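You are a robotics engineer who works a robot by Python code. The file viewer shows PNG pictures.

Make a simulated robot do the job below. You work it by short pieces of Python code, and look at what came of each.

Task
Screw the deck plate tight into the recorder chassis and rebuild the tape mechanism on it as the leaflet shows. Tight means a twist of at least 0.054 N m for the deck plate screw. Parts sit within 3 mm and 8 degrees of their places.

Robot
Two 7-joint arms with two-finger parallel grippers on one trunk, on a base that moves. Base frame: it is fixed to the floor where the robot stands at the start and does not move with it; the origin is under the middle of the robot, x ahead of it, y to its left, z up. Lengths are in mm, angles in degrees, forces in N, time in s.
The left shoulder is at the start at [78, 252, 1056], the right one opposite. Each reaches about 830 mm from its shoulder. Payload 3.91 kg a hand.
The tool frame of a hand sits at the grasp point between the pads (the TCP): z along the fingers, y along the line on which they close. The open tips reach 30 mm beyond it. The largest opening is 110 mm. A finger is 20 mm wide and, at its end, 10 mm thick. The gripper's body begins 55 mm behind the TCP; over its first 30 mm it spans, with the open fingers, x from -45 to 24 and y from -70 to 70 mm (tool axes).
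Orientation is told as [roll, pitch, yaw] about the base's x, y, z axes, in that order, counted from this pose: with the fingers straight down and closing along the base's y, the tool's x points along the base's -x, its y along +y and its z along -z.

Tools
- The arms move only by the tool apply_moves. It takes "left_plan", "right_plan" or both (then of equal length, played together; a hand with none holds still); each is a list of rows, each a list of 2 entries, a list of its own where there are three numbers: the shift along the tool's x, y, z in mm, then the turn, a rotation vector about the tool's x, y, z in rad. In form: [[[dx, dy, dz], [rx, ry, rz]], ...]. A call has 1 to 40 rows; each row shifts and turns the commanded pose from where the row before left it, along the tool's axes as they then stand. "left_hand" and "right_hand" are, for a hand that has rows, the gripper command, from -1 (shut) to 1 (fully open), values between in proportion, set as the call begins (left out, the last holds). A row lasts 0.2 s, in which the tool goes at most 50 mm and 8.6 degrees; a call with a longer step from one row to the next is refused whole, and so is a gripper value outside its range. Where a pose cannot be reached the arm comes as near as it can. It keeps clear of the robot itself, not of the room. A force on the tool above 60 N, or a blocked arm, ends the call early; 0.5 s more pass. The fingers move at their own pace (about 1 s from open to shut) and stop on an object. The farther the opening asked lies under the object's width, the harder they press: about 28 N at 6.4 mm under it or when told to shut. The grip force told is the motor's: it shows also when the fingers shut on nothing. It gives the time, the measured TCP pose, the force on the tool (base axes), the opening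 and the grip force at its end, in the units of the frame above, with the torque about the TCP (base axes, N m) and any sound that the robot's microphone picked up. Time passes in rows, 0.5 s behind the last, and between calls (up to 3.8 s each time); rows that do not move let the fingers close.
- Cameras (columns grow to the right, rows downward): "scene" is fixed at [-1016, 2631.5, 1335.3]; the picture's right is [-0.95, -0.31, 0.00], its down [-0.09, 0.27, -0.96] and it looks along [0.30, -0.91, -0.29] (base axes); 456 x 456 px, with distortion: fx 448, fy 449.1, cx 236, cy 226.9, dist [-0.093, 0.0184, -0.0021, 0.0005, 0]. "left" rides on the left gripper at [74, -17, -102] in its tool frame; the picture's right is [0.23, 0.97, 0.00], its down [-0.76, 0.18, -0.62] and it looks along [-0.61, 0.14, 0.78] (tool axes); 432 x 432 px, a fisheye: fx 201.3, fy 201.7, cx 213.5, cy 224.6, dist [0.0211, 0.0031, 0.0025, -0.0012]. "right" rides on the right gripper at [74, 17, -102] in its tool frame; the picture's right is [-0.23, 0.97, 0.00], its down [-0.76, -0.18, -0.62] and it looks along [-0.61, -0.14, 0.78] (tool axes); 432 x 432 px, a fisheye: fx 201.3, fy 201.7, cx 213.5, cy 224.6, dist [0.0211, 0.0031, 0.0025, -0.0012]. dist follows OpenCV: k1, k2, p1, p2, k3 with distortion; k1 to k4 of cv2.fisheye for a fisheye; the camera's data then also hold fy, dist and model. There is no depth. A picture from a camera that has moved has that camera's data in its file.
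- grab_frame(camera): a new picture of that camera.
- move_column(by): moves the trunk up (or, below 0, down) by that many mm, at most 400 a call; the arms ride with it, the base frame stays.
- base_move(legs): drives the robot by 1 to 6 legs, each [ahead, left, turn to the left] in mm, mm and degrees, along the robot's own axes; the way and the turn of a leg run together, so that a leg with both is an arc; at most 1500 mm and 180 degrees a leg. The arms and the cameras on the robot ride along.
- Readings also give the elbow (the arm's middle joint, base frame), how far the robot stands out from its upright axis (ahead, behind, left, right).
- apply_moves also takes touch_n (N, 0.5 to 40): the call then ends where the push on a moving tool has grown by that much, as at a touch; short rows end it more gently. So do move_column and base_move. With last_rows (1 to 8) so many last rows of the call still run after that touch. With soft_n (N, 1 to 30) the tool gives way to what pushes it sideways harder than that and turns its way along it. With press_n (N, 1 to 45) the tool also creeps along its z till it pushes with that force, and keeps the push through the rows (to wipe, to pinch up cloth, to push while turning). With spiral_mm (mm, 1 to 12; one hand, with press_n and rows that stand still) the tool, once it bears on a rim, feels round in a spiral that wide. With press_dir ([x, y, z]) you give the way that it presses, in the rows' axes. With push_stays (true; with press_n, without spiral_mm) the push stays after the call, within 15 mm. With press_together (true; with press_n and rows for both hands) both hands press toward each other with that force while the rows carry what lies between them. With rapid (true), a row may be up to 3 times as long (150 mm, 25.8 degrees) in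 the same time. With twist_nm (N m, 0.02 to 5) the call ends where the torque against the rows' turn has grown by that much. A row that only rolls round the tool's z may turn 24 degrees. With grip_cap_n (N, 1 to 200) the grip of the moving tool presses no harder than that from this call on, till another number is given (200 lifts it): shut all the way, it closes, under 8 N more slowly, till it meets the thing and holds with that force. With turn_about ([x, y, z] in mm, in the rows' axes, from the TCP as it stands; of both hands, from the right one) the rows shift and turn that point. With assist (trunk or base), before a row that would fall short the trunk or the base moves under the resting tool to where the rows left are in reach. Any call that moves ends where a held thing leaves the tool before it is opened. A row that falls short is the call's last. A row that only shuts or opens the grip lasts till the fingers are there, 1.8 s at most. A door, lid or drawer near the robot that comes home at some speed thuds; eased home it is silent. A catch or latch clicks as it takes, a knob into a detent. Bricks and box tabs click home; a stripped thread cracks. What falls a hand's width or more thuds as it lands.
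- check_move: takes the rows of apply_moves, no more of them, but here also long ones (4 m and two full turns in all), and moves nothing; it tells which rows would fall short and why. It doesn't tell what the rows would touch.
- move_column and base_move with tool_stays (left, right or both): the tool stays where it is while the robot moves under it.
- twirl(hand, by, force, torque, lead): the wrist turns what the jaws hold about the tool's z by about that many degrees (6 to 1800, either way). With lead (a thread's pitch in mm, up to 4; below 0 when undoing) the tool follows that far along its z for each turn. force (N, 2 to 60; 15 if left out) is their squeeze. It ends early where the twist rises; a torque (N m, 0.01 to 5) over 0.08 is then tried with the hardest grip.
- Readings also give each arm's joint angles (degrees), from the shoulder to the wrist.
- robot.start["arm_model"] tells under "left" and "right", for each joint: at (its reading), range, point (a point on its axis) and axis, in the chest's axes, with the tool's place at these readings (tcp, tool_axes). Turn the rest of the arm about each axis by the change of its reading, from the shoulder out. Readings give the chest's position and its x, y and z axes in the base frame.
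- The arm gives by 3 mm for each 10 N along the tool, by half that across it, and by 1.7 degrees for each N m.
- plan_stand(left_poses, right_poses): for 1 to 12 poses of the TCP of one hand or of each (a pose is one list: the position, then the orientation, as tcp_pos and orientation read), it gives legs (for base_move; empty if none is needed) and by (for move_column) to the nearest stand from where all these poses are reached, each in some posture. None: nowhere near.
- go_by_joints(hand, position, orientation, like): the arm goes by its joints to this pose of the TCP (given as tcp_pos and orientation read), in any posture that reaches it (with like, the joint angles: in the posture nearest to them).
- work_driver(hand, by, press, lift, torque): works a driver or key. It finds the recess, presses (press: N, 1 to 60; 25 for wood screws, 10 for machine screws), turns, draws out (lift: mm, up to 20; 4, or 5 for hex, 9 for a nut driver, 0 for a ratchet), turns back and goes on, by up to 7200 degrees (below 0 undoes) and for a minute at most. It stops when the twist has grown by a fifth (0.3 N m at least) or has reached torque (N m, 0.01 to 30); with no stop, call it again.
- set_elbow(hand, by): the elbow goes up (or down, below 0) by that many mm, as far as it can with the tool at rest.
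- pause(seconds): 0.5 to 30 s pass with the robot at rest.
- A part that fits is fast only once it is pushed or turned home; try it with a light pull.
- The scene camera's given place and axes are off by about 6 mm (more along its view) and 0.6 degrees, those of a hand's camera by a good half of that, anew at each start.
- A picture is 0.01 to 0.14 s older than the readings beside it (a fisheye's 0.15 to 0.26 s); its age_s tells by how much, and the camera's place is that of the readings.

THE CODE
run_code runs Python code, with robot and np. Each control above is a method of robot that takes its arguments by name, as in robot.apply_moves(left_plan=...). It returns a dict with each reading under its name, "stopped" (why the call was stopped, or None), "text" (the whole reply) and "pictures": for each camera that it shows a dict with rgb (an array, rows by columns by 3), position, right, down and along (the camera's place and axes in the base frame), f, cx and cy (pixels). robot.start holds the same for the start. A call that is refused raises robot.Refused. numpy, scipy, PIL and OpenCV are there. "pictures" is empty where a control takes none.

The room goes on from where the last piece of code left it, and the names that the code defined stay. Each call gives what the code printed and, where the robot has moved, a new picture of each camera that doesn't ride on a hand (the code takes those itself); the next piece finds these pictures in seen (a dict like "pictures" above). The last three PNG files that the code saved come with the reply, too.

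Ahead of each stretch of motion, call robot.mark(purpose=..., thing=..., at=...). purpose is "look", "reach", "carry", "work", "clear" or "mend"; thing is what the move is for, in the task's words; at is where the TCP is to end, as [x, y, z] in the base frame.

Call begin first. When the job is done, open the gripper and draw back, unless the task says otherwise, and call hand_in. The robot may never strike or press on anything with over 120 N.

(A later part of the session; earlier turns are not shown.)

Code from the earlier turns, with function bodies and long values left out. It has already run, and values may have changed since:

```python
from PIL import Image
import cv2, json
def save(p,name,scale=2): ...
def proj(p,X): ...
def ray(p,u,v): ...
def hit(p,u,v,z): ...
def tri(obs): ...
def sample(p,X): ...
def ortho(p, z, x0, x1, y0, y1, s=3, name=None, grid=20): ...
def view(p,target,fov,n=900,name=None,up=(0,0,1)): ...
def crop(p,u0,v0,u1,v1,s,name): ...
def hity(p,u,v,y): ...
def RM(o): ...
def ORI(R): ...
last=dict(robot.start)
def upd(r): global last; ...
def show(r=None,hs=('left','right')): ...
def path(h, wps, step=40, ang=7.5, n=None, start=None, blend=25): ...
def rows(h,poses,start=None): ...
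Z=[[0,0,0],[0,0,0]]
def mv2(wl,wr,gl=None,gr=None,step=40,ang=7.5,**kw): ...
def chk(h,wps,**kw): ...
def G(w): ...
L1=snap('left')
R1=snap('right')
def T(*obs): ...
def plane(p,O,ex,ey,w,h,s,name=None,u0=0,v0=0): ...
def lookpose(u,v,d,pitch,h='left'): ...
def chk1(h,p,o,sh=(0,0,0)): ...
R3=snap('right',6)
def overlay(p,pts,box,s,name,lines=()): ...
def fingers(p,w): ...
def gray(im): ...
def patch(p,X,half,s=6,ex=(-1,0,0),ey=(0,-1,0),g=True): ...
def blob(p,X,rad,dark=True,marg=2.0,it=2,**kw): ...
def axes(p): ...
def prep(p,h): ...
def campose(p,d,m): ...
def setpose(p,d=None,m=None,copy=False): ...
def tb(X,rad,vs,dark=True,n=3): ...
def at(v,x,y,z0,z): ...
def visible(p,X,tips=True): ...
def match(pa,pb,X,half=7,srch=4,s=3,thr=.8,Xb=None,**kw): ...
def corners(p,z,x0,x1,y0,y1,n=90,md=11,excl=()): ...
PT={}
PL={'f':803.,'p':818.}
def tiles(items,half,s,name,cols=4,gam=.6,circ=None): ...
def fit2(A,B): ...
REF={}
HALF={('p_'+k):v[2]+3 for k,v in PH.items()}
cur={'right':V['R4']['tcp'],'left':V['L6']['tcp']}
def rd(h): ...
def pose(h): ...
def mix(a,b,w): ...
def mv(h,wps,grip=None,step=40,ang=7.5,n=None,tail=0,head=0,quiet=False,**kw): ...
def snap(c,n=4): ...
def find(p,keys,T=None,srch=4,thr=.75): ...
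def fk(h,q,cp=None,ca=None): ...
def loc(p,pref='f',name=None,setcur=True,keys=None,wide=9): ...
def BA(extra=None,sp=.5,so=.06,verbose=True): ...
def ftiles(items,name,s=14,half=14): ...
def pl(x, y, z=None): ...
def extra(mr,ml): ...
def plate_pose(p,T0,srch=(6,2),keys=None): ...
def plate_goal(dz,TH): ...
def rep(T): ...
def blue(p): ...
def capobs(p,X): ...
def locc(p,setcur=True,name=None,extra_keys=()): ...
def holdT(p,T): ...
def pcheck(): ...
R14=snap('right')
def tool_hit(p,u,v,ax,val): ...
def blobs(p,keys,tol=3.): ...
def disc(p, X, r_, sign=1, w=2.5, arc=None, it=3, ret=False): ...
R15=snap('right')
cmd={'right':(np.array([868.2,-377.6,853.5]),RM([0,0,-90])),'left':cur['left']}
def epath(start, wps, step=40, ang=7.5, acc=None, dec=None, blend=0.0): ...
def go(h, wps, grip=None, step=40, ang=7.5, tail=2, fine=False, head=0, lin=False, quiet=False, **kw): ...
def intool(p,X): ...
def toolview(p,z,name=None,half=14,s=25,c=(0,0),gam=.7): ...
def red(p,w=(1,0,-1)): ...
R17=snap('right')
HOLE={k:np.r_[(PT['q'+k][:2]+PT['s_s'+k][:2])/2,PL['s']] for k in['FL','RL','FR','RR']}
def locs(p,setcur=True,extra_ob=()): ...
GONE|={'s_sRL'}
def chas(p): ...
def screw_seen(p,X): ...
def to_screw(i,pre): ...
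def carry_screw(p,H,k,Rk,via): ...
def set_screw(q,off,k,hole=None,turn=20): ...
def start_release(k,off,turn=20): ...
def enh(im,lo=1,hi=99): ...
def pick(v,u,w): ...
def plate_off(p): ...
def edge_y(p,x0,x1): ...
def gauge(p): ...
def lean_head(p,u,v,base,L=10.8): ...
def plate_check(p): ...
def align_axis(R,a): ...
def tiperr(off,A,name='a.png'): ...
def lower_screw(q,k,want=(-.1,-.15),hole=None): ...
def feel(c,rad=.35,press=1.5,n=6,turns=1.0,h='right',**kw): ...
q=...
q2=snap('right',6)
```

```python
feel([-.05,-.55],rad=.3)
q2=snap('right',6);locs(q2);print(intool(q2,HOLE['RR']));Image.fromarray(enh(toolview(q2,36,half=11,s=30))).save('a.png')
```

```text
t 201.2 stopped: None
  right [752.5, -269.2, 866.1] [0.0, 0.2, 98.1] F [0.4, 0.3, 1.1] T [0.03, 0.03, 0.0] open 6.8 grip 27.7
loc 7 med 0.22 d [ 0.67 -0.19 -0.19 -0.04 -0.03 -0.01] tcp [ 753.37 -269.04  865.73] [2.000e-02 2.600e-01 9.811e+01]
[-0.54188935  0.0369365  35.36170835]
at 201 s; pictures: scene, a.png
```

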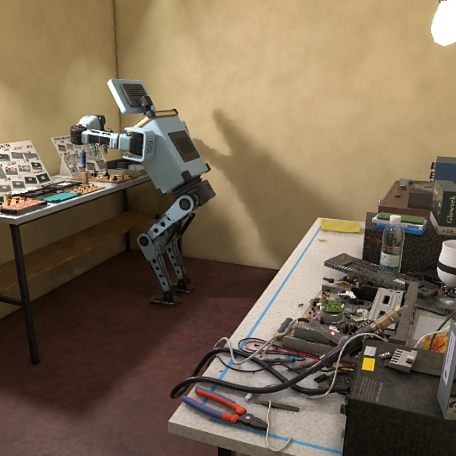

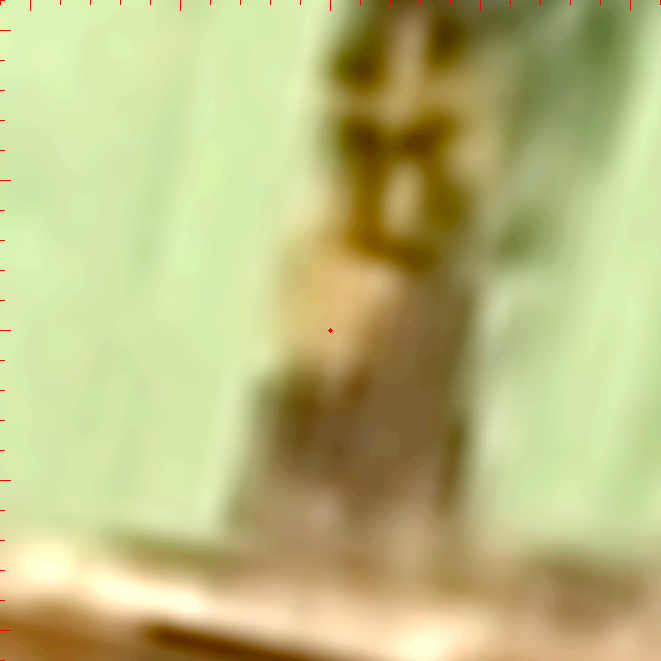

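```python
r=upd(robot.apply_moves(right_plan=[Z]*5,press_n=2.5));show(r,('right',));cmd['right']=cur['right']=rd('right')
q2=snap('right',6);locs(q2)
if q2['tcp'][0][2]<864.5:
    robot.mark(purpose='clear',thing='deck plate screw',at=[753,-270,885])
    go('right',[],grip=G(12),tail=3)
    t,R=cur['right'];go('right',[(t+[0,-1,22],None)],step=10,fine=True)
    q=snap('right',6);locs(q);h=intool(q,HOLE['RR']+[0,0,2.5]);Image.fromarray(enh(toolview(q,h[2],c=h[:2]))).save('b.png')
T((R14,689,378),(R1,296,528));T((R14,597,358),(R15,577,477));T((R14,594,290),(R15,575,402));T((R14,662,284),(R15,664,390))
def vplane(p,X,z0,z1,half,s,name=None):
    d=np.r_[(X-p['position'])[:2],0];d/=np.linalg.norm(d);ex=np.cross(d,[0,0,1])
    im=plane(p,np.r_[X[:2],z1]-ex*half,ex,[0,0,-1],2*half,z1-z0,s).copy()
    for z in range(int(np.ceil(z0/10)*10),int(z1),10):
        r_=int((z1-z)*s);cv2.line(im,(0,r_),(8,r_),(255,0,0),1);cv2.putText(im,str(z),(9,r_+4),0,.4,(255,0,0),1)
    c=int(half*s)
    for r_ in range(0,im.shape[0],12):im[r_:r_+3,c]=(255,0,0)
    if name:Image.fromarray(im).save(name)
    return im
DX=np.array([956.5,-434.3,806])
Image.fromarray(np.hstack([vplane(v,DX,790,1040,40,4.5) for v in(R14,L1,R17)])).save('a.png')
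```

```text
t 202.5 stopped: None
  right [753.7, -268.3, 861.9] [0.0, 0.1, 98.1] F [-0.5, -0.5, 1.8] T [0.01, 0.04, 0.01] open 6.8 grip 27.8
loc 6 med 0.32 d [ 0.01 -0.24 -0.71 -0.04 -0.03 -0.03] tcp [ 753.44 -269.12  860.92] [-5.000e-02  1.900e-01  9.814e+01]
t 203.5 right [753.7, -268.2, 861.9] [0.0, 0.1, 98.1] err [0.  0.1 0. ] F [0.09, -0.39, 2.45] T [0.0, 0.06, -0.02] open 11.6 grip 0.1 elb [504.8, -454.2, 1024.2]
t 205.0 right [753.6, -271.4, 882.7] [0.0, 0.2, 98.1] err [-0.1 -2.1 -1.2] F [0.33, -0.06, -0.35] T [0.01, 0.03, -0.03] open 11.5 grip 0.2 elb [507.0, -453.5, 1030.3]
loc 8 med 0.15 d [ 0.83  1.15 -0.74 -0.03 -0.03 -0.02] tcp [ 753.77 -270.56  881.18] [-0.    0.26 98.12]
[ 943.6 -412.1  895.4] [9.55, 9.55]
[ 933.8 -458.6  803.5] [0.13, 0.13]
[ 933.6 -412.3  800.2] [0.52, 0.52]
[ 980.6 -412.6  802.5] [0.62, 0.62]
at 205 s; pictures: scene, b.png, a.png
```

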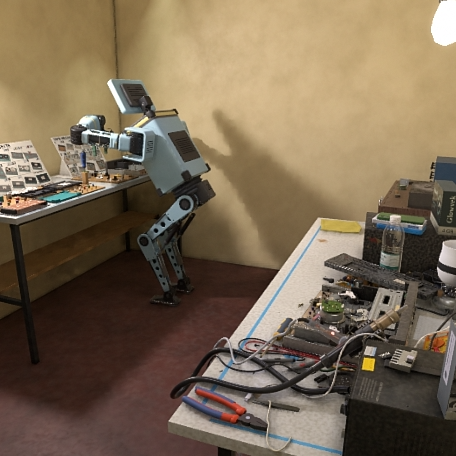

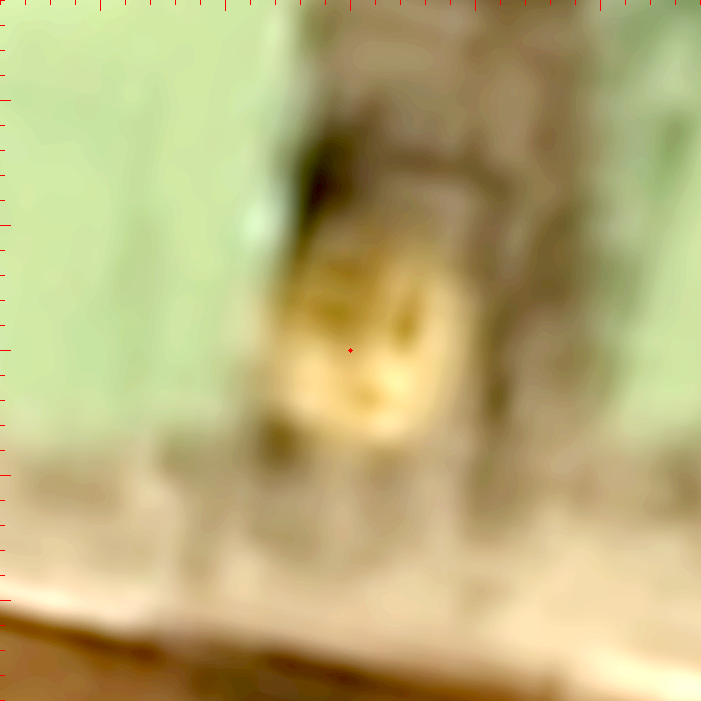

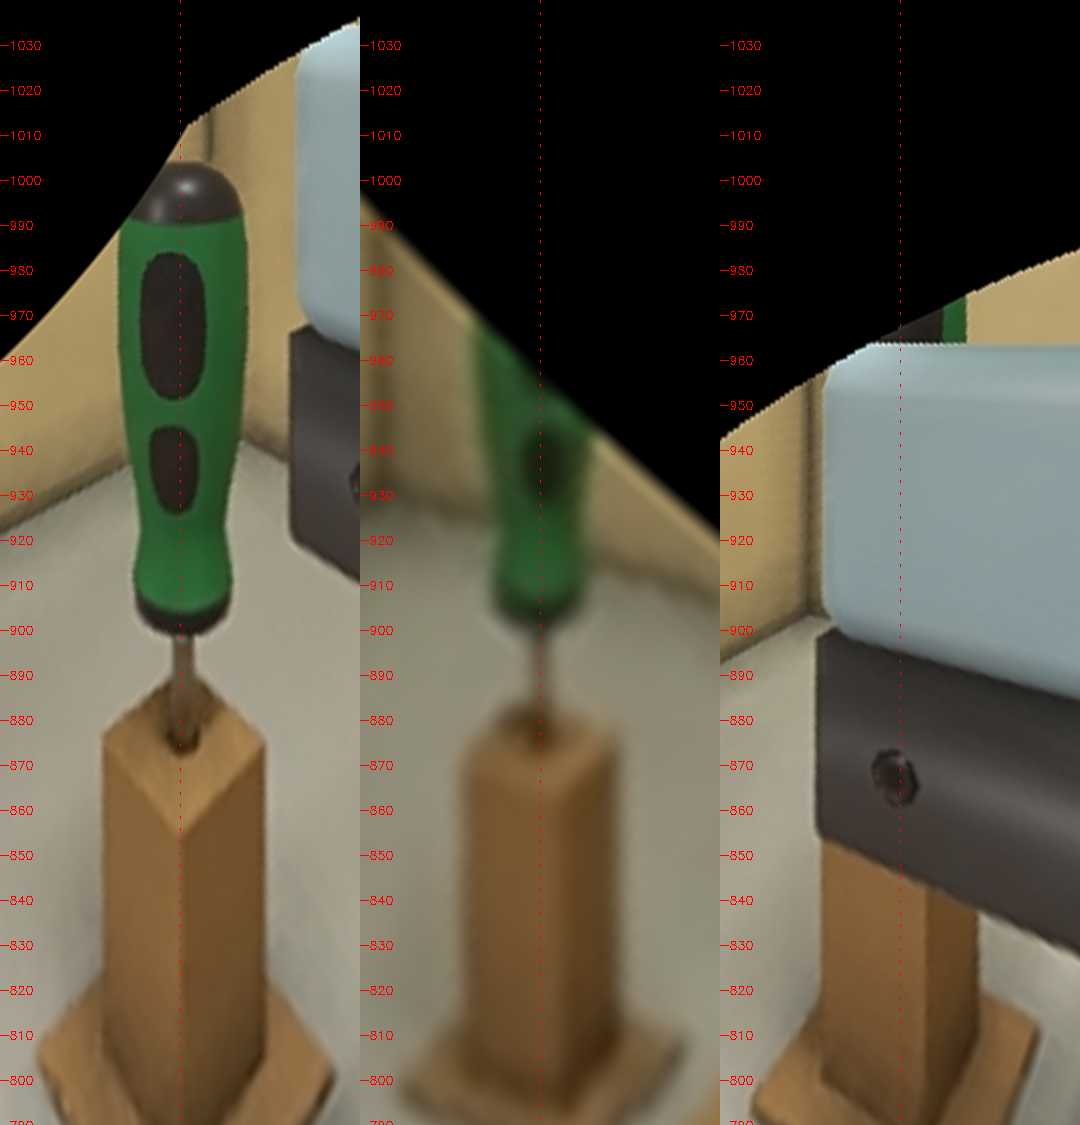

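```python
def chkp(h,wps,sh=(0,0,0)):
    w=[(np.array(p,float)-sh,o) for p,o in wps]
    ps=path(h,w,step=150,ang=40,start=cmd[h]);r=robot.check_move(**{h+'_plan':rows(h,ps,start=cmd[h])});print(sh,len(ps),r['text'][:330])
D=np.array([957,-435.3,0])
for sh in[(0,0,0),(40,0,0),(60,0,0),(40,-30,0),(70,-30,0)]:
    chkp('right',[([780,-300,1000],[0,0,-220]),(D+[0,0,1060],[0,0,-120]),(D+[0,0,985],None),(D+[0,0,1075],None)],np.array(sh))
    chkp('right',[([753,-269,1080],[0,0,-120]),([753,-269,1015],None),([623,-266,1060],None),([623,-266,1015],None),([628,-26,1050],None),([628,-26,1015],None),([758,-28,1015],None)],np.array(sh))
```

```text
[0 0 0] 7 right hand would fall short: row 5, 6, 7 (row 5: the arm is stretched; short by 27.0 mm and 11.0 degrees; no clear posture reaches the last pose from here; it does with the base 100.0 mm ahead and 0.0 to the left; it does with the tool turned by [-15.0, -26.0, 0.0] degrees about the base axes; with assist the robot looks for a p
[0 0 0] 11 every row is in reach
[40  0  0] 7 every row is in reach
[40  0  0] 11 right hand would fall short: row 6, 9, 10 (row 6: joint 1, 6 at its end (1 is at the shoulder); short by 24.0 mm and 0.0 degrees; another posture of the arm reaches the last pose; with assist the robot looks for a place from which the rows are in reach)
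[60  0  0] 7 every row is in reach
[60  0  0] 11 right hand would fall short: row 6, 8, 9, 10 (row 6: joint 1, 6 at its end (1 is at the shoulder); short by 42.0 mm and 0.0 degrees; another posture of the arm reaches the last pose; with assist the robot looks for a place from which the rows are in reach)
[ 40 -30   0] 7 every row is in reach
[ 40 -30   0] 11 right hand would fall short: row 9, 10, 11 (row 9: the arm would meet the robot's body; short by 83.0 mm and 0.0 degrees; another posture of the arm reaches the last pose; with assist the robot looks for a place from which the rows are in reach)
[ 70 -30   0] 7 every row is in reach
[ 70 -30   0] 11 right hand would fall short: row 7, 8, 9, 10, 11 (row 7: joint 4, 6 at its end (1 is at the shoulder); short by 19.0 mm and 0.0 degrees; another posture of the arm reaches the last pose; with assist the robot looks for a place from which the rows are in reach)
at 205 s; pictures: scene
```

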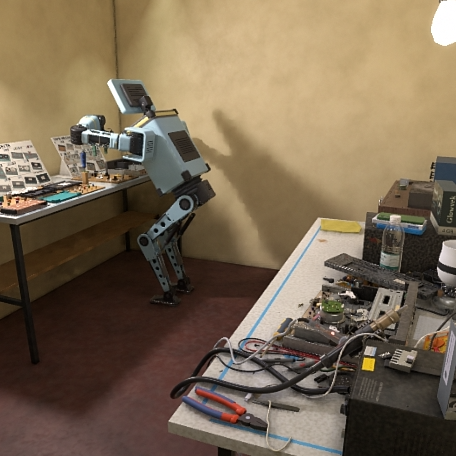

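```python
def base(leg,**kw):
    r=upd(robot.base_move(legs=[leg],**kw));print('base',r['robot x, y, heading'],r['stopped'],r['left_tcp_pos'],r['right_tcp_pos'])
    for h in('left','right'):cmd[h]=cur[h]=rd(h)
robot.mark(purpose='reach',thing='screwdriver',at=[957,-435.3,985])
t,R=cur['right']
go('right',[(t+[0,-2,30],None),([770,-310,990],[0,0,-225])],grip=G(48),tail=0)
base([50,0,0])
Y120=RM([0,0,-120])
go('right',[([900,-390,1062],[0,0,-155]),(D+[0,0,1050],Y120)])
D1=snap('right',6);save(D1,'a.png');print(last['right_joint angles'])
ortho(D1,985,927,987,-465,-405,s=12,name='b.png',grid=10);
```

```text
t 207.2 right [770.4, -310.5, 989.8] [0.3, -0.2, 134.7] err [ 0.4 -0.5 -0.2] F [0.5, 0.1, 0.1] T [-0.03, 0.03, 0.02] open 47.5 grip 0.1 elb [519.3, -449.5, 1062.3]
base [354.8, 110.8, 0.1] None [817.8, 168.1, 984.3] [819.2, -310.5, 989.3]
t 212.9 right [958.1, -434.3, 1050.1] [-0.1, 0.0, -120.2] err [1.1 1.  0.1] F [-0.12, -0.2, 0.01] T [-0.03, -0.03, -0.02] open 47.5 grip 0.1 elb [677.1, -355.8, 1141.0]
[142.1, 45.3, -90.4, 36.4, -92.6, 109.1, -69.1]
at 213 s; pictures: scene, a.png, b.png
```

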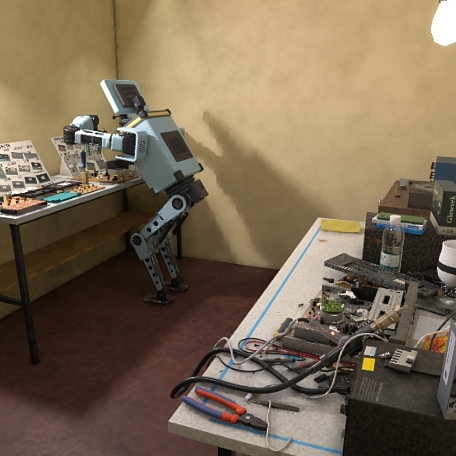

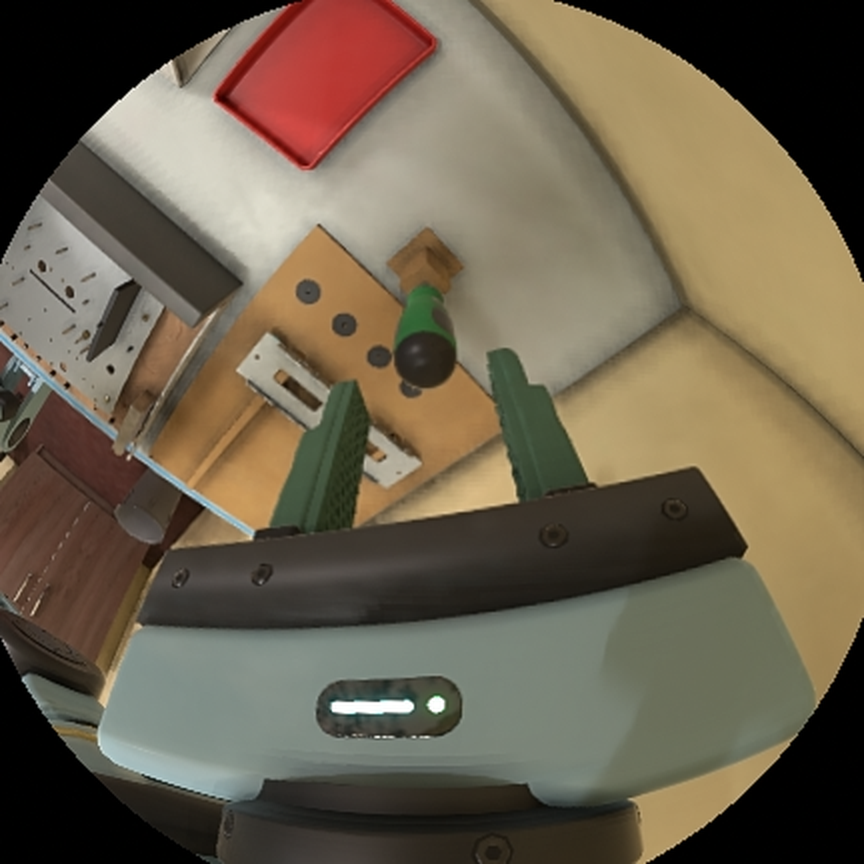

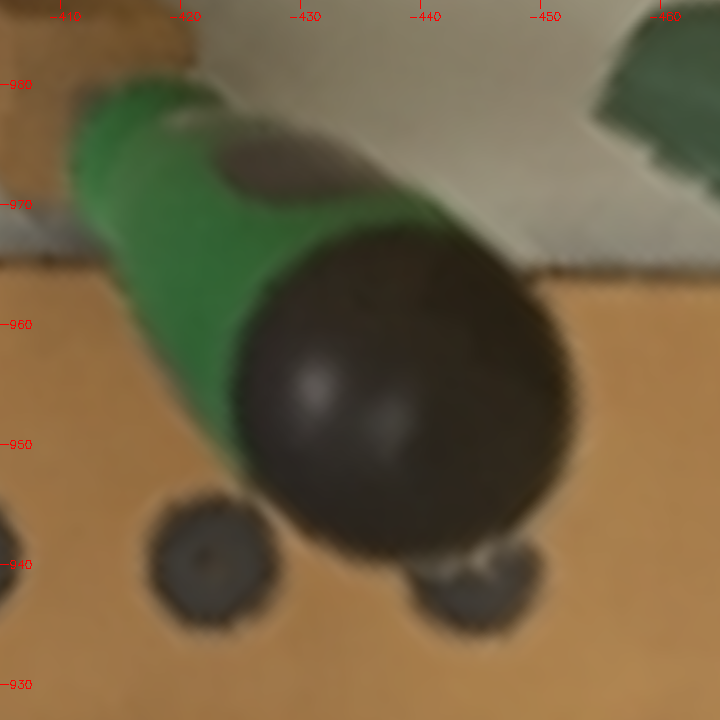

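```python
d=disc(red(D1,(0,1,0)),[957,-435.5,992.5],13.5,sign=1,w=1.5,arc=(-30,140),ret=True);print(d,intool(D1,d[0]))
cur['right']=D1['tcp'];DC=np.array([957,-435.5,0])
go('right',[(DC+[0,0,1030],Y120),(DC+[0,0,984],None)],step=20,fine=True)
D2=snap('right',6);cur['right']=D2['tcp']
a=toolview(D2,984-910,half=25,s=14);print(intool(D2,DC+[0,0,910]),intool(D2,DC+[0,0,875]))
go('right',[],grip=-1,tail=3,grip_cap_n=200)
D3=snap('right',6);b=toolview(D3,984-910,half=25,s=14);Image.fromarray(np.hstack([a,b])).save('a.png');save(D3,'b.png')
```

```text
(array([ 956.65740576, -435.88298024,  992.5       ]), np.float64(27.366793532082248), np.float64(0.9302325581395349)) [-1.23569488 -0.6020299  56.61071335]
t 214.8 right [958.2, -435.3, 983.7] [-0.1, 0.1, -119.7] err [ 1.9  0.1 -1.2] F [-0.1, -0.14, 0.24] T [0.01, 0.01, 0.0] open 47.5 grip 0.0 elb [660.3, -382.7, 1107.0]
[ 6.44839104e-02 -8.73953748e-01  7.33357545e+01] [-3.05844053e-02 -8.03556196e-01  1.08335555e+02]
t 215.8 right [958.3, -435.0, 983.8] [0.1, -0.2, -119.8] err [ 1.7  0.4 -0.9] F [-0.15, -0.12, 0.53] T [-0.09, -0.04, -0.02] open 28.8 grip 27.7 elb [658.3, -382.7, 1108.3]
at 216 s; pictures: scene, a.png, b.png
```

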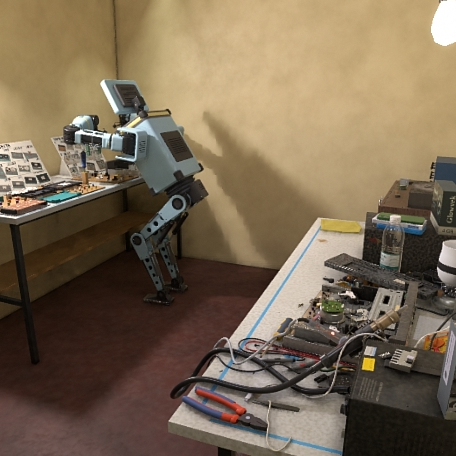

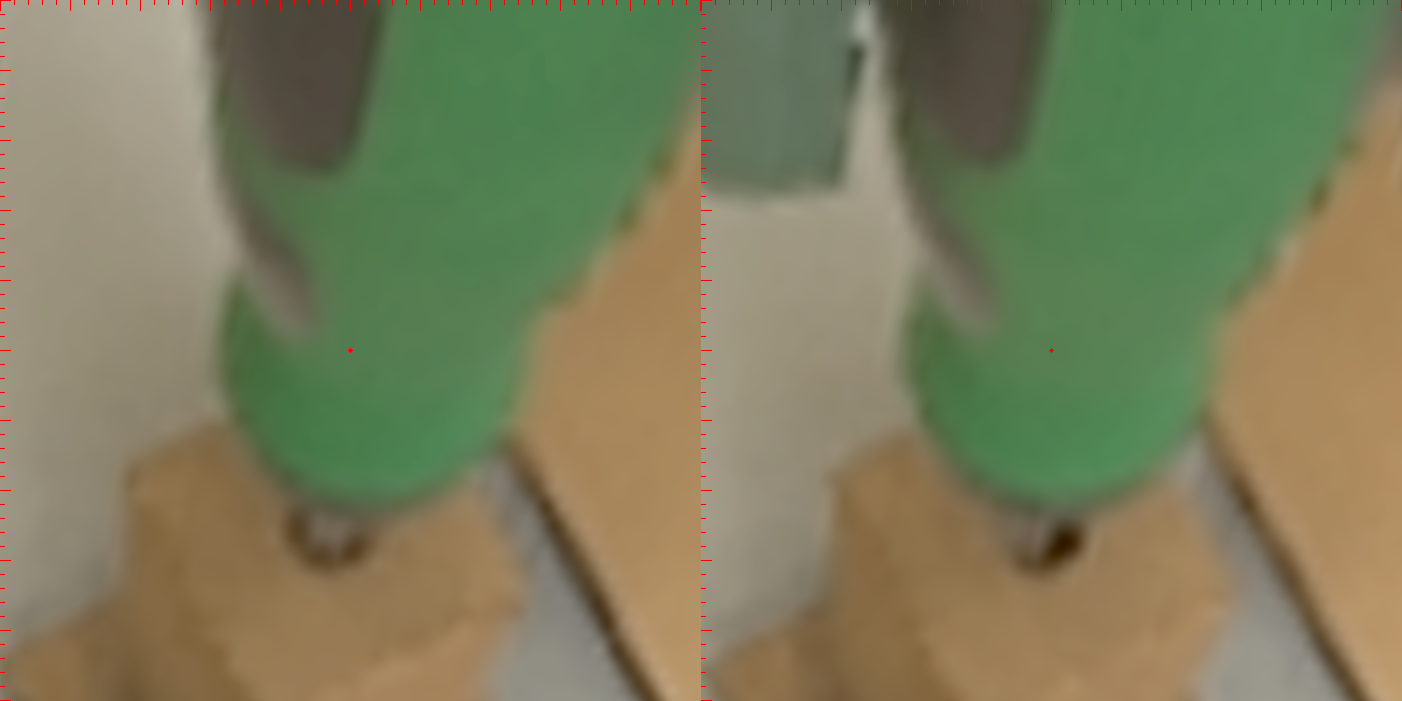

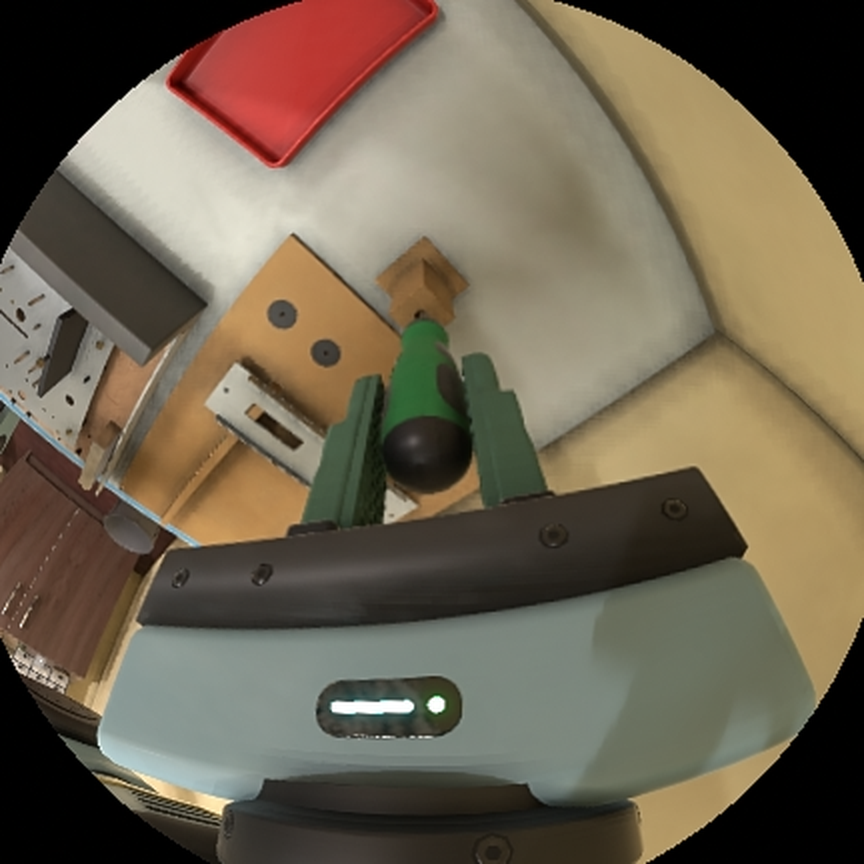

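```python
DGRIP=D3['tcp'];print(DGRIP[0],ORI(DGRIP[1]))
robot.mark(purpose='carry',thing='screwdriver',at=[753,-269,1020])
t,R=cur['right']
go('right',[(t+[0,0,88],None)],step=20,fine=True)
D4=snap('right',8);save(D4,'b.png');Image.fromarray(enh(toolview(D4,180,half=25,s=16,c=(-8,0)))).save('a.png')
```

```text
[ 957.64269539 -436.34465101  983.28969387] [   0.1925573    -0.16286753 -119.75719616]
t 217.9 right [957.4, -435.3, 1072.6] [0.1, -0.1, -119.8] err [ 0.8  0.1 -0.1] F [-0.28, 0.38, -0.71] T [-0.03, 0.03, 0.03] open 28.8 grip 27.8 elb [680.4, -344.6, 1155.3]
at 218 s; pictures: scene, b.png, a.png
```

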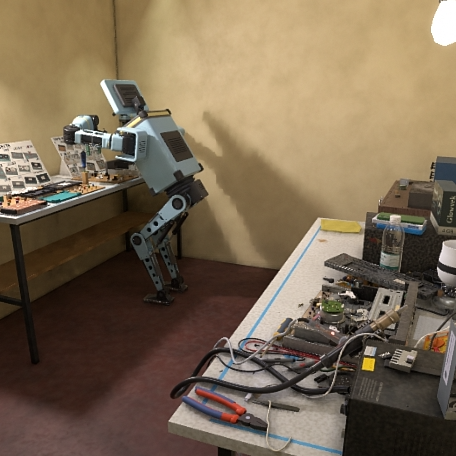

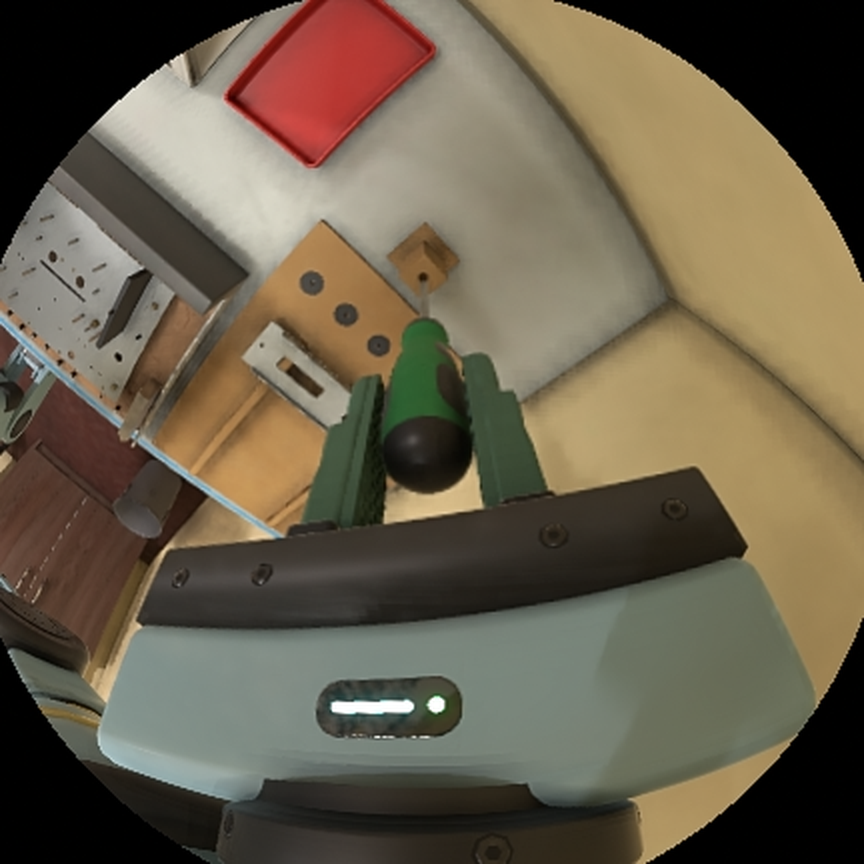

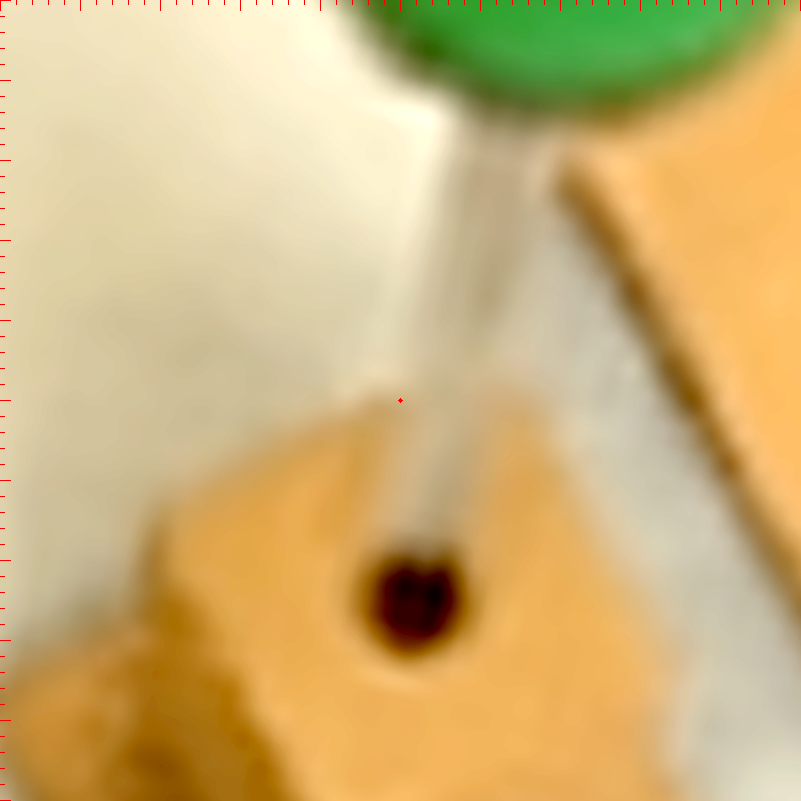

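```python
TIP=np.array([.4,-1.4,182.]);HEADZ=PL['s']+4.3
go('right',[([915,-410,1082],None),([830,-330,1082],None)],tail=0)
base([-70,0,0])
tg=np.r_[HOLE['RR'][:2],HEADZ+8]-Y120@TIP
go('right',[([tg[0],tg[1]-4,1060],Y120),(tg,None)],step=25)
def drv_look(k,name='a.png'):
    p=snap('right',8);locs(p);h=intool(p,np.r_[HOLE[k][:2],HEADZ]);print('head top in tool',h.round(2))
    Image.fromarray(enh(toolview(p,h[2],half=14,s=25))).save(name);return p,h
p,h=drv_look('RR');save(p,'b.png');print(last['right_joint angles'])
```

```text
t 220.0 right [829.9, -330.3, 1082.8] [0.1, -0.2, -119.8] err [-0.1 -0.3  0.8] F [0.7, -0.9, -1.2] T [0.01, 0.0, -0.04] open 28.8 grip 27.4 elb [575.3, -437.7, 1134.9]
base [288.0, 108.8, -0.1] None [750.8, 167.2, 983.5] [760.6, -331.1, 1081.9]
t 223.6 right [753.8, -268.6, 1024.2] [0.1, -0.1, -119.9] err [-0.5  1.1 -0.5] F [0.52, -0.21, -1.09] T [0.03, 0.02, 0.01] open 28.8 grip 28.3 elb [515.9, -437.4, 1117.5]
loc 28 med 0.22 d [-1.43 -0.29  0.44 -0.02 -0.2   0.03] tcp [ 753.5  -269.65 1024.16] [ 3.4000e-01 -1.0000e-02 -1.1982e+02]
head top in tool [  0.77  -1.82 189.48]
[143.2, 66.4, -88.9, 105.1, -76.5, 107.2, -19.4]
at 224 s; pictures: scene, a.png, b.png
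```

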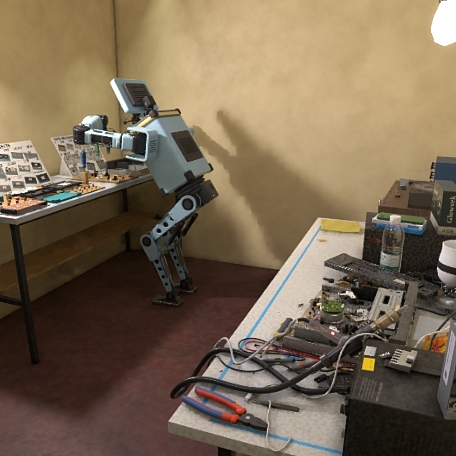

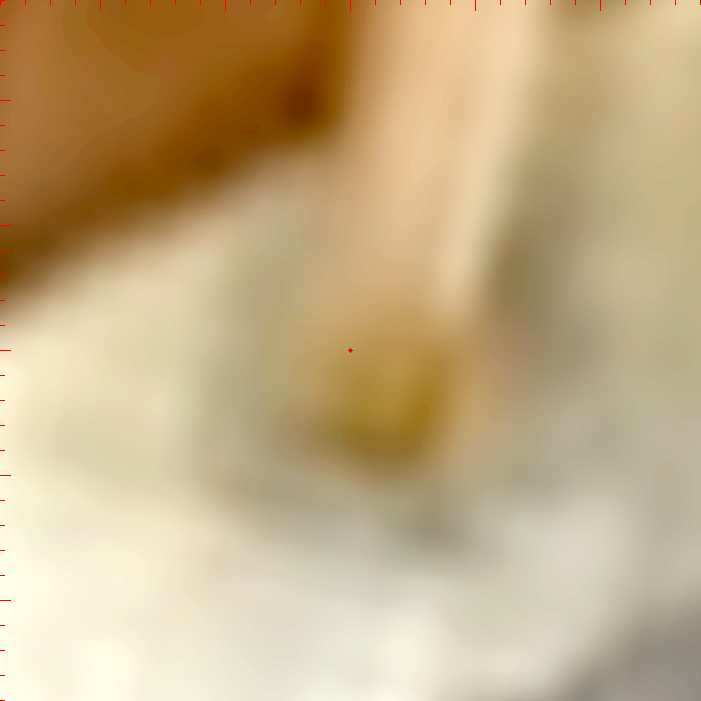

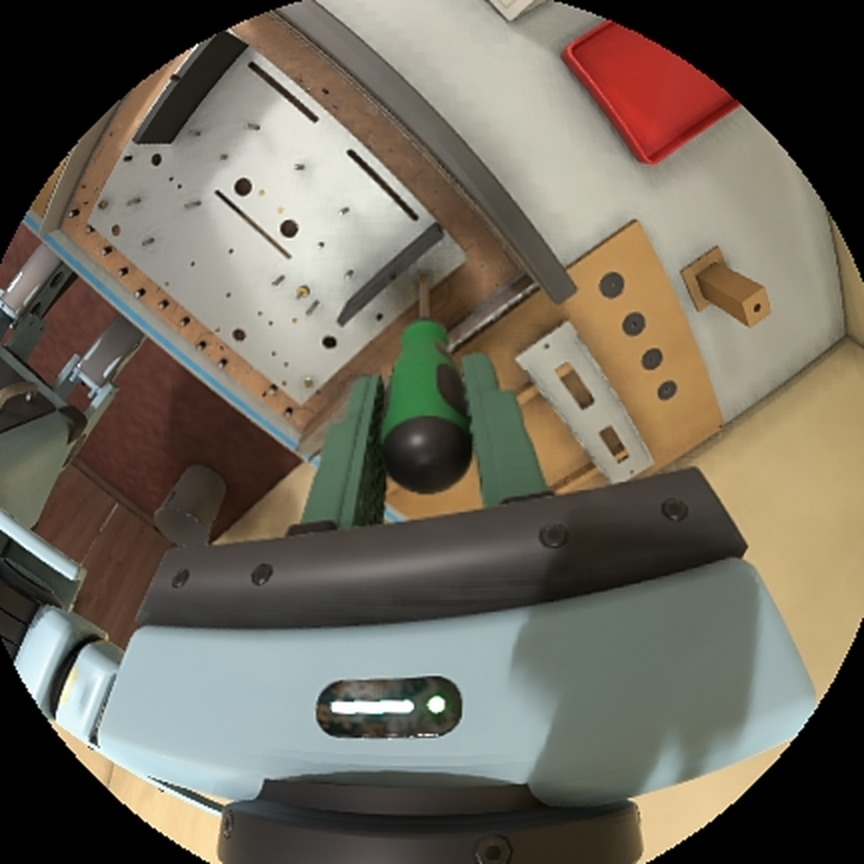

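```python
def drive(by=2160,torque=.08,press=10):
    robot.mark(purpose='work',thing='deck plate screw',at=list(cur['right'][0]-[0,0,10]))
    r=upd(robot.work_driver(hand='right',by=by,press=press,lift=4,torque=torque))
    print('\n'.join(l for l in r['text'].split('\n') if not l.startswith(('left','chest','trunk','stands','robot x'))))
    cmd['right']=cur['right']=rd('right');return r
r=drive()
p,h=drv_look('RR');save(p,'b.png')
```

```text
time: 286.5
right_tcp_pos: [750.6, -265.7, 1019.1]
right_orientation: [0.1, 0.5, -164.3]
right_wrist_force: [-0.8, 0.5, 0.2]
right_mean force: [-0.03, -0.14, 2.64]
right_torque: [-0.01, -0.01, 0.0]
right_opening: 28.8
right_grasp_force: 28.3
right_joint angles: [127.8, 65.8, -69.6, 106.5, -80.5, 113.0, 27.1]
right_elbow: [523.8, -432.0, 1080.3]
turned: 0.0
stopped: the bit has found no recess
loc 21 med 0.17 d [ 0.13 -0.56  0.01 -0.03  0.03  0.07] tcp [ 751.25 -266.74 1017.97] [ 1.6000e-01  5.0000e-01 -1.6417e+02]
head top in tool [ -0.19   1.9  183.31]
at 287 s; pictures: scene, a.png, b.png
```

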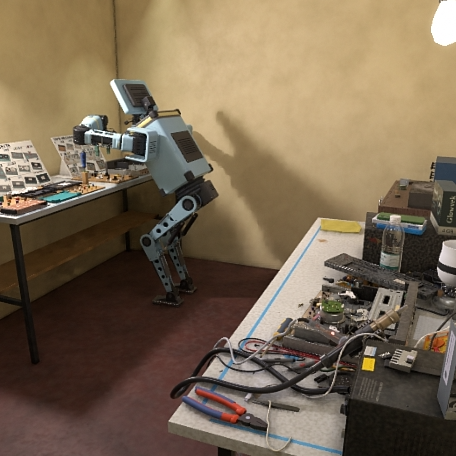

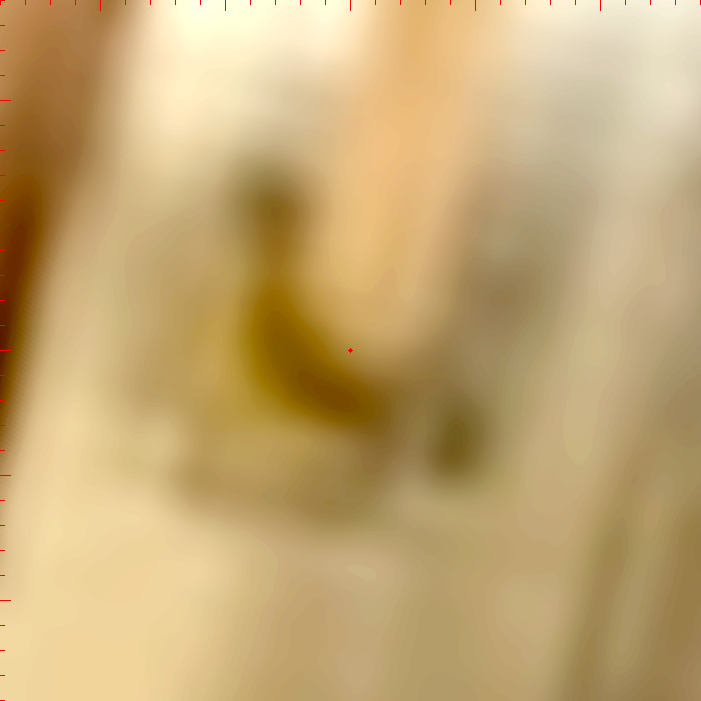

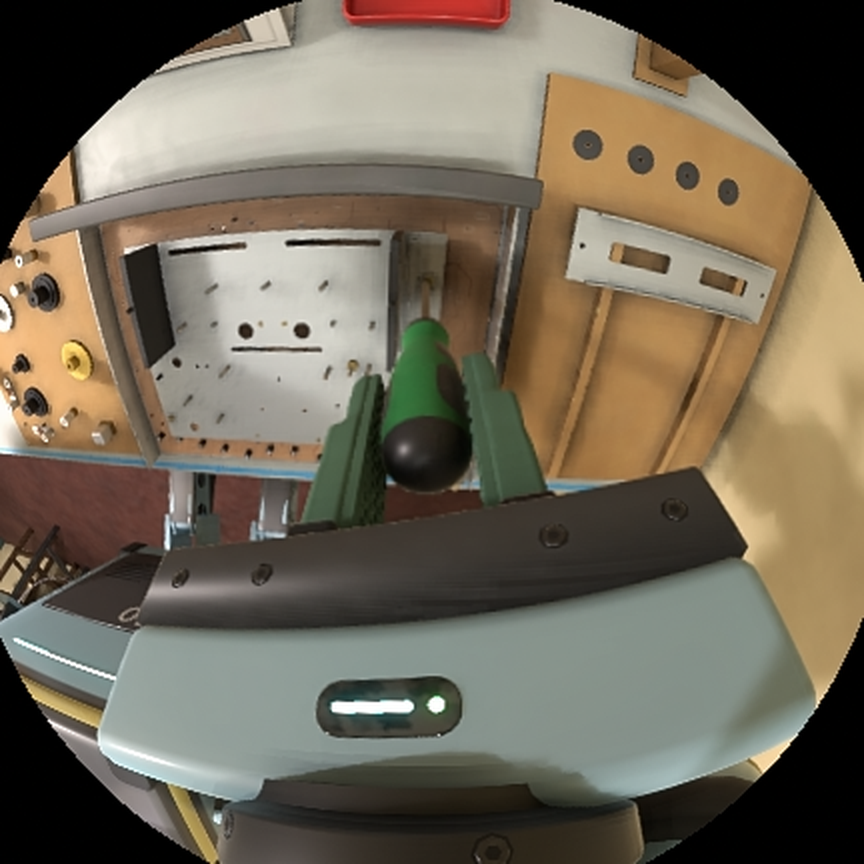

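```python
D5=snap('right',16);locs(D5)
ims=[enh(toolview(v,183,half=24,s=14,c=(-12,0),gam=1)) for v in(D4,D5)]
Image.fromarray(np.hstack(ims)).save('a.png')
crop(D5,195,125,230,175,22,'b.png')
L9=snap('left',8);view(L9,[753,-269,900],30,700,'c.png');
```

```text
loc 20 med 0.18 d [ 0.1  -0.51  0.   -0.04  0.02  0.07] tcp [ 751.22 -266.69 1017.96] [ 1.6000e-01  5.0000e-01 -1.6417e+02]
at 287 s; pictures: a.png, b.png, c.png
```

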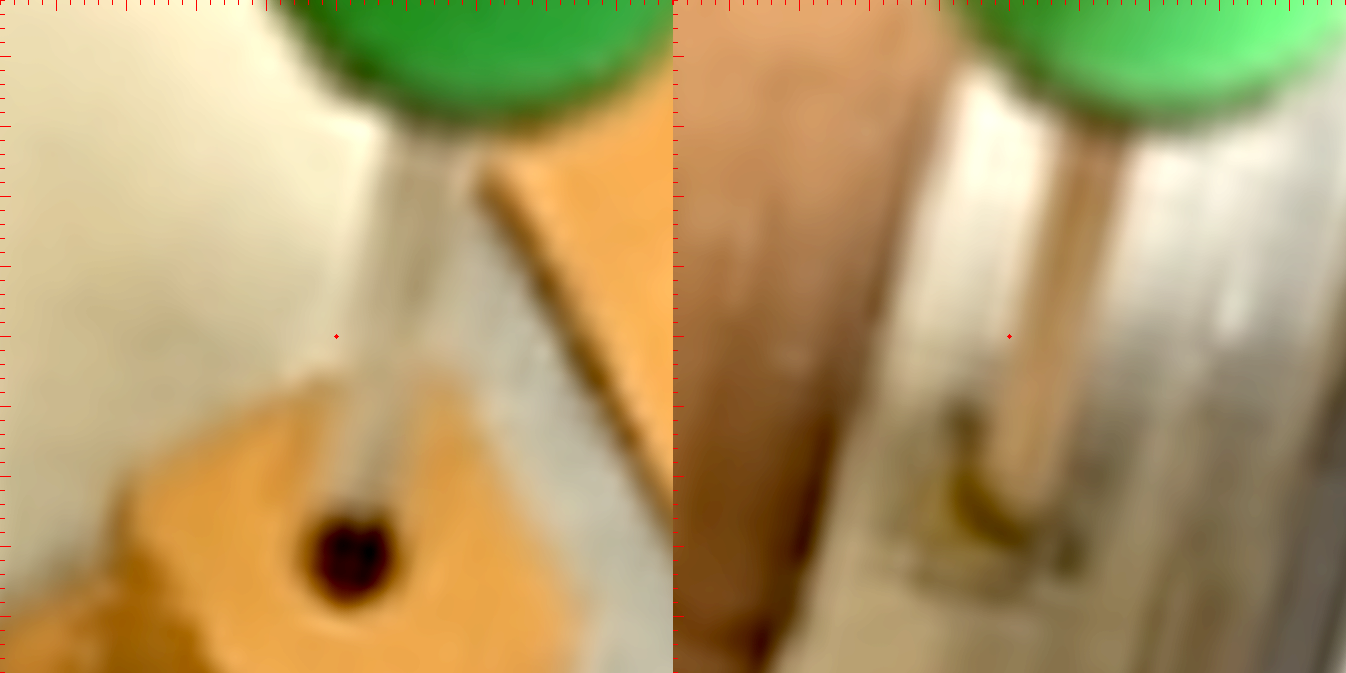

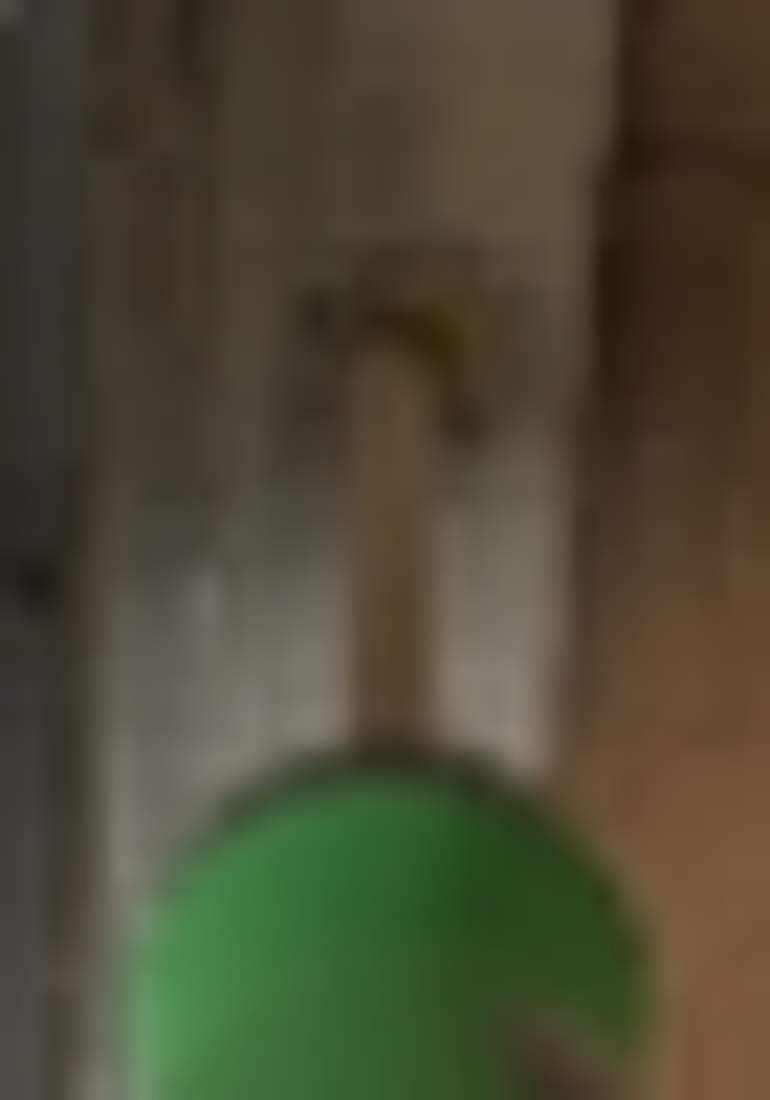

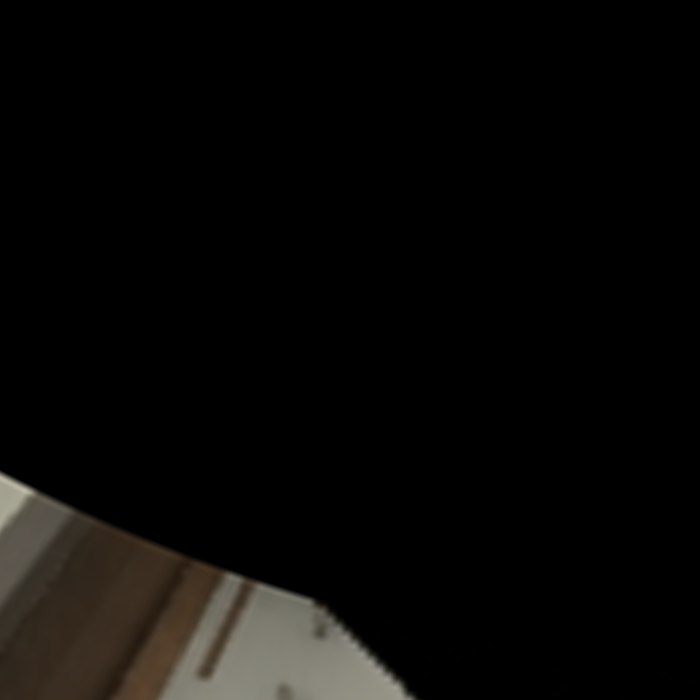

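```python
import inspect
p=snap('right',16);locs(p)
save(p,'a.png') if False else Image.fromarray(cv2.resize(p['rgb'],None,fx=2,fy=2,interpolation=cv2.INTER_CUBIC)).save('a.png')
t,R=p['tcp']
tip=t+R@np.array(TIP)
v=view(p,tip,12,900,'b.png',up=tuple(R@[1,0,0]))
Image.fromarray(enh(v['rgb'])).save('b.png')
pl=snap('left',8)
v2=view(pl,tip,40,900,'c.png')
print(tip, pl['position'], p['position'])
print(last['text'])
```

```text
loc 20 med 0.19 d [ 0.1  -0.51 -0.   -0.04  0.02  0.07] tcp [ 751.22 -266.68 1017.96] [   0.17    0.5  -164.16]
[ 752.9024128  -265.29165986  835.96278214] [ 675.81165869  149.03358708 1084.39959517] [ 826.02837976 -262.74366709 1120.74101   ]
time: 286.5
left_tcp_pos: [749.1, 166.2, 984.1]
left_orientation: [0.0, -0.3, 0.1]
left_wrist_force: [-0.4, -0.6, 0.0]
left_mean force: [-0.01, 0.09, 0.01]
left_torque: [0.0, -0.02, -0.03]
left_opening: 109.8
left_grasp_force: 0.1
left_joint angles: [130.9, 22.6, -79.6, 103.3, 100.5, -101.4, 82.6]
left_elbow: [679.3, 460.7, 1107.3]
right_tcp_pos: [750.6, -265.7, 1019.1]
right_orientation: [0.1, 0.5, -164.3]
right_wrist_force: [-0.8, 0.5, 0.2]
right_mean force: [-0.03, -0.14, 2.64]
right_torque: [-0.01, -0.01, 0.0]
right_opening: 28.8
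right_grasp_force: 28.3
right_joint angles: [127.8, 65.8, -69.6, 106.5, -80.5, 113.0, 27.1]
right_elbow: [523.8, -432.0, 1080.3]
trunk travel left (down, up): [-319.0, 195.0]
robot x, y, heading: [287.7, 108.8, -0.1]
stands out: [564.0, 313.0, 415.0, 617.0]
chest position: [348.7, 108.7, 1066.7]
chest axes: [[0.8426, -0.0014, -0.5385], [0.0017, 1.0, 0.0], [0.5385, -0.001, 0.8426]]
turned: 0.0
stopped: the bit has found no recess
at 287 s; pictures: a.png, b.png, c.png
```

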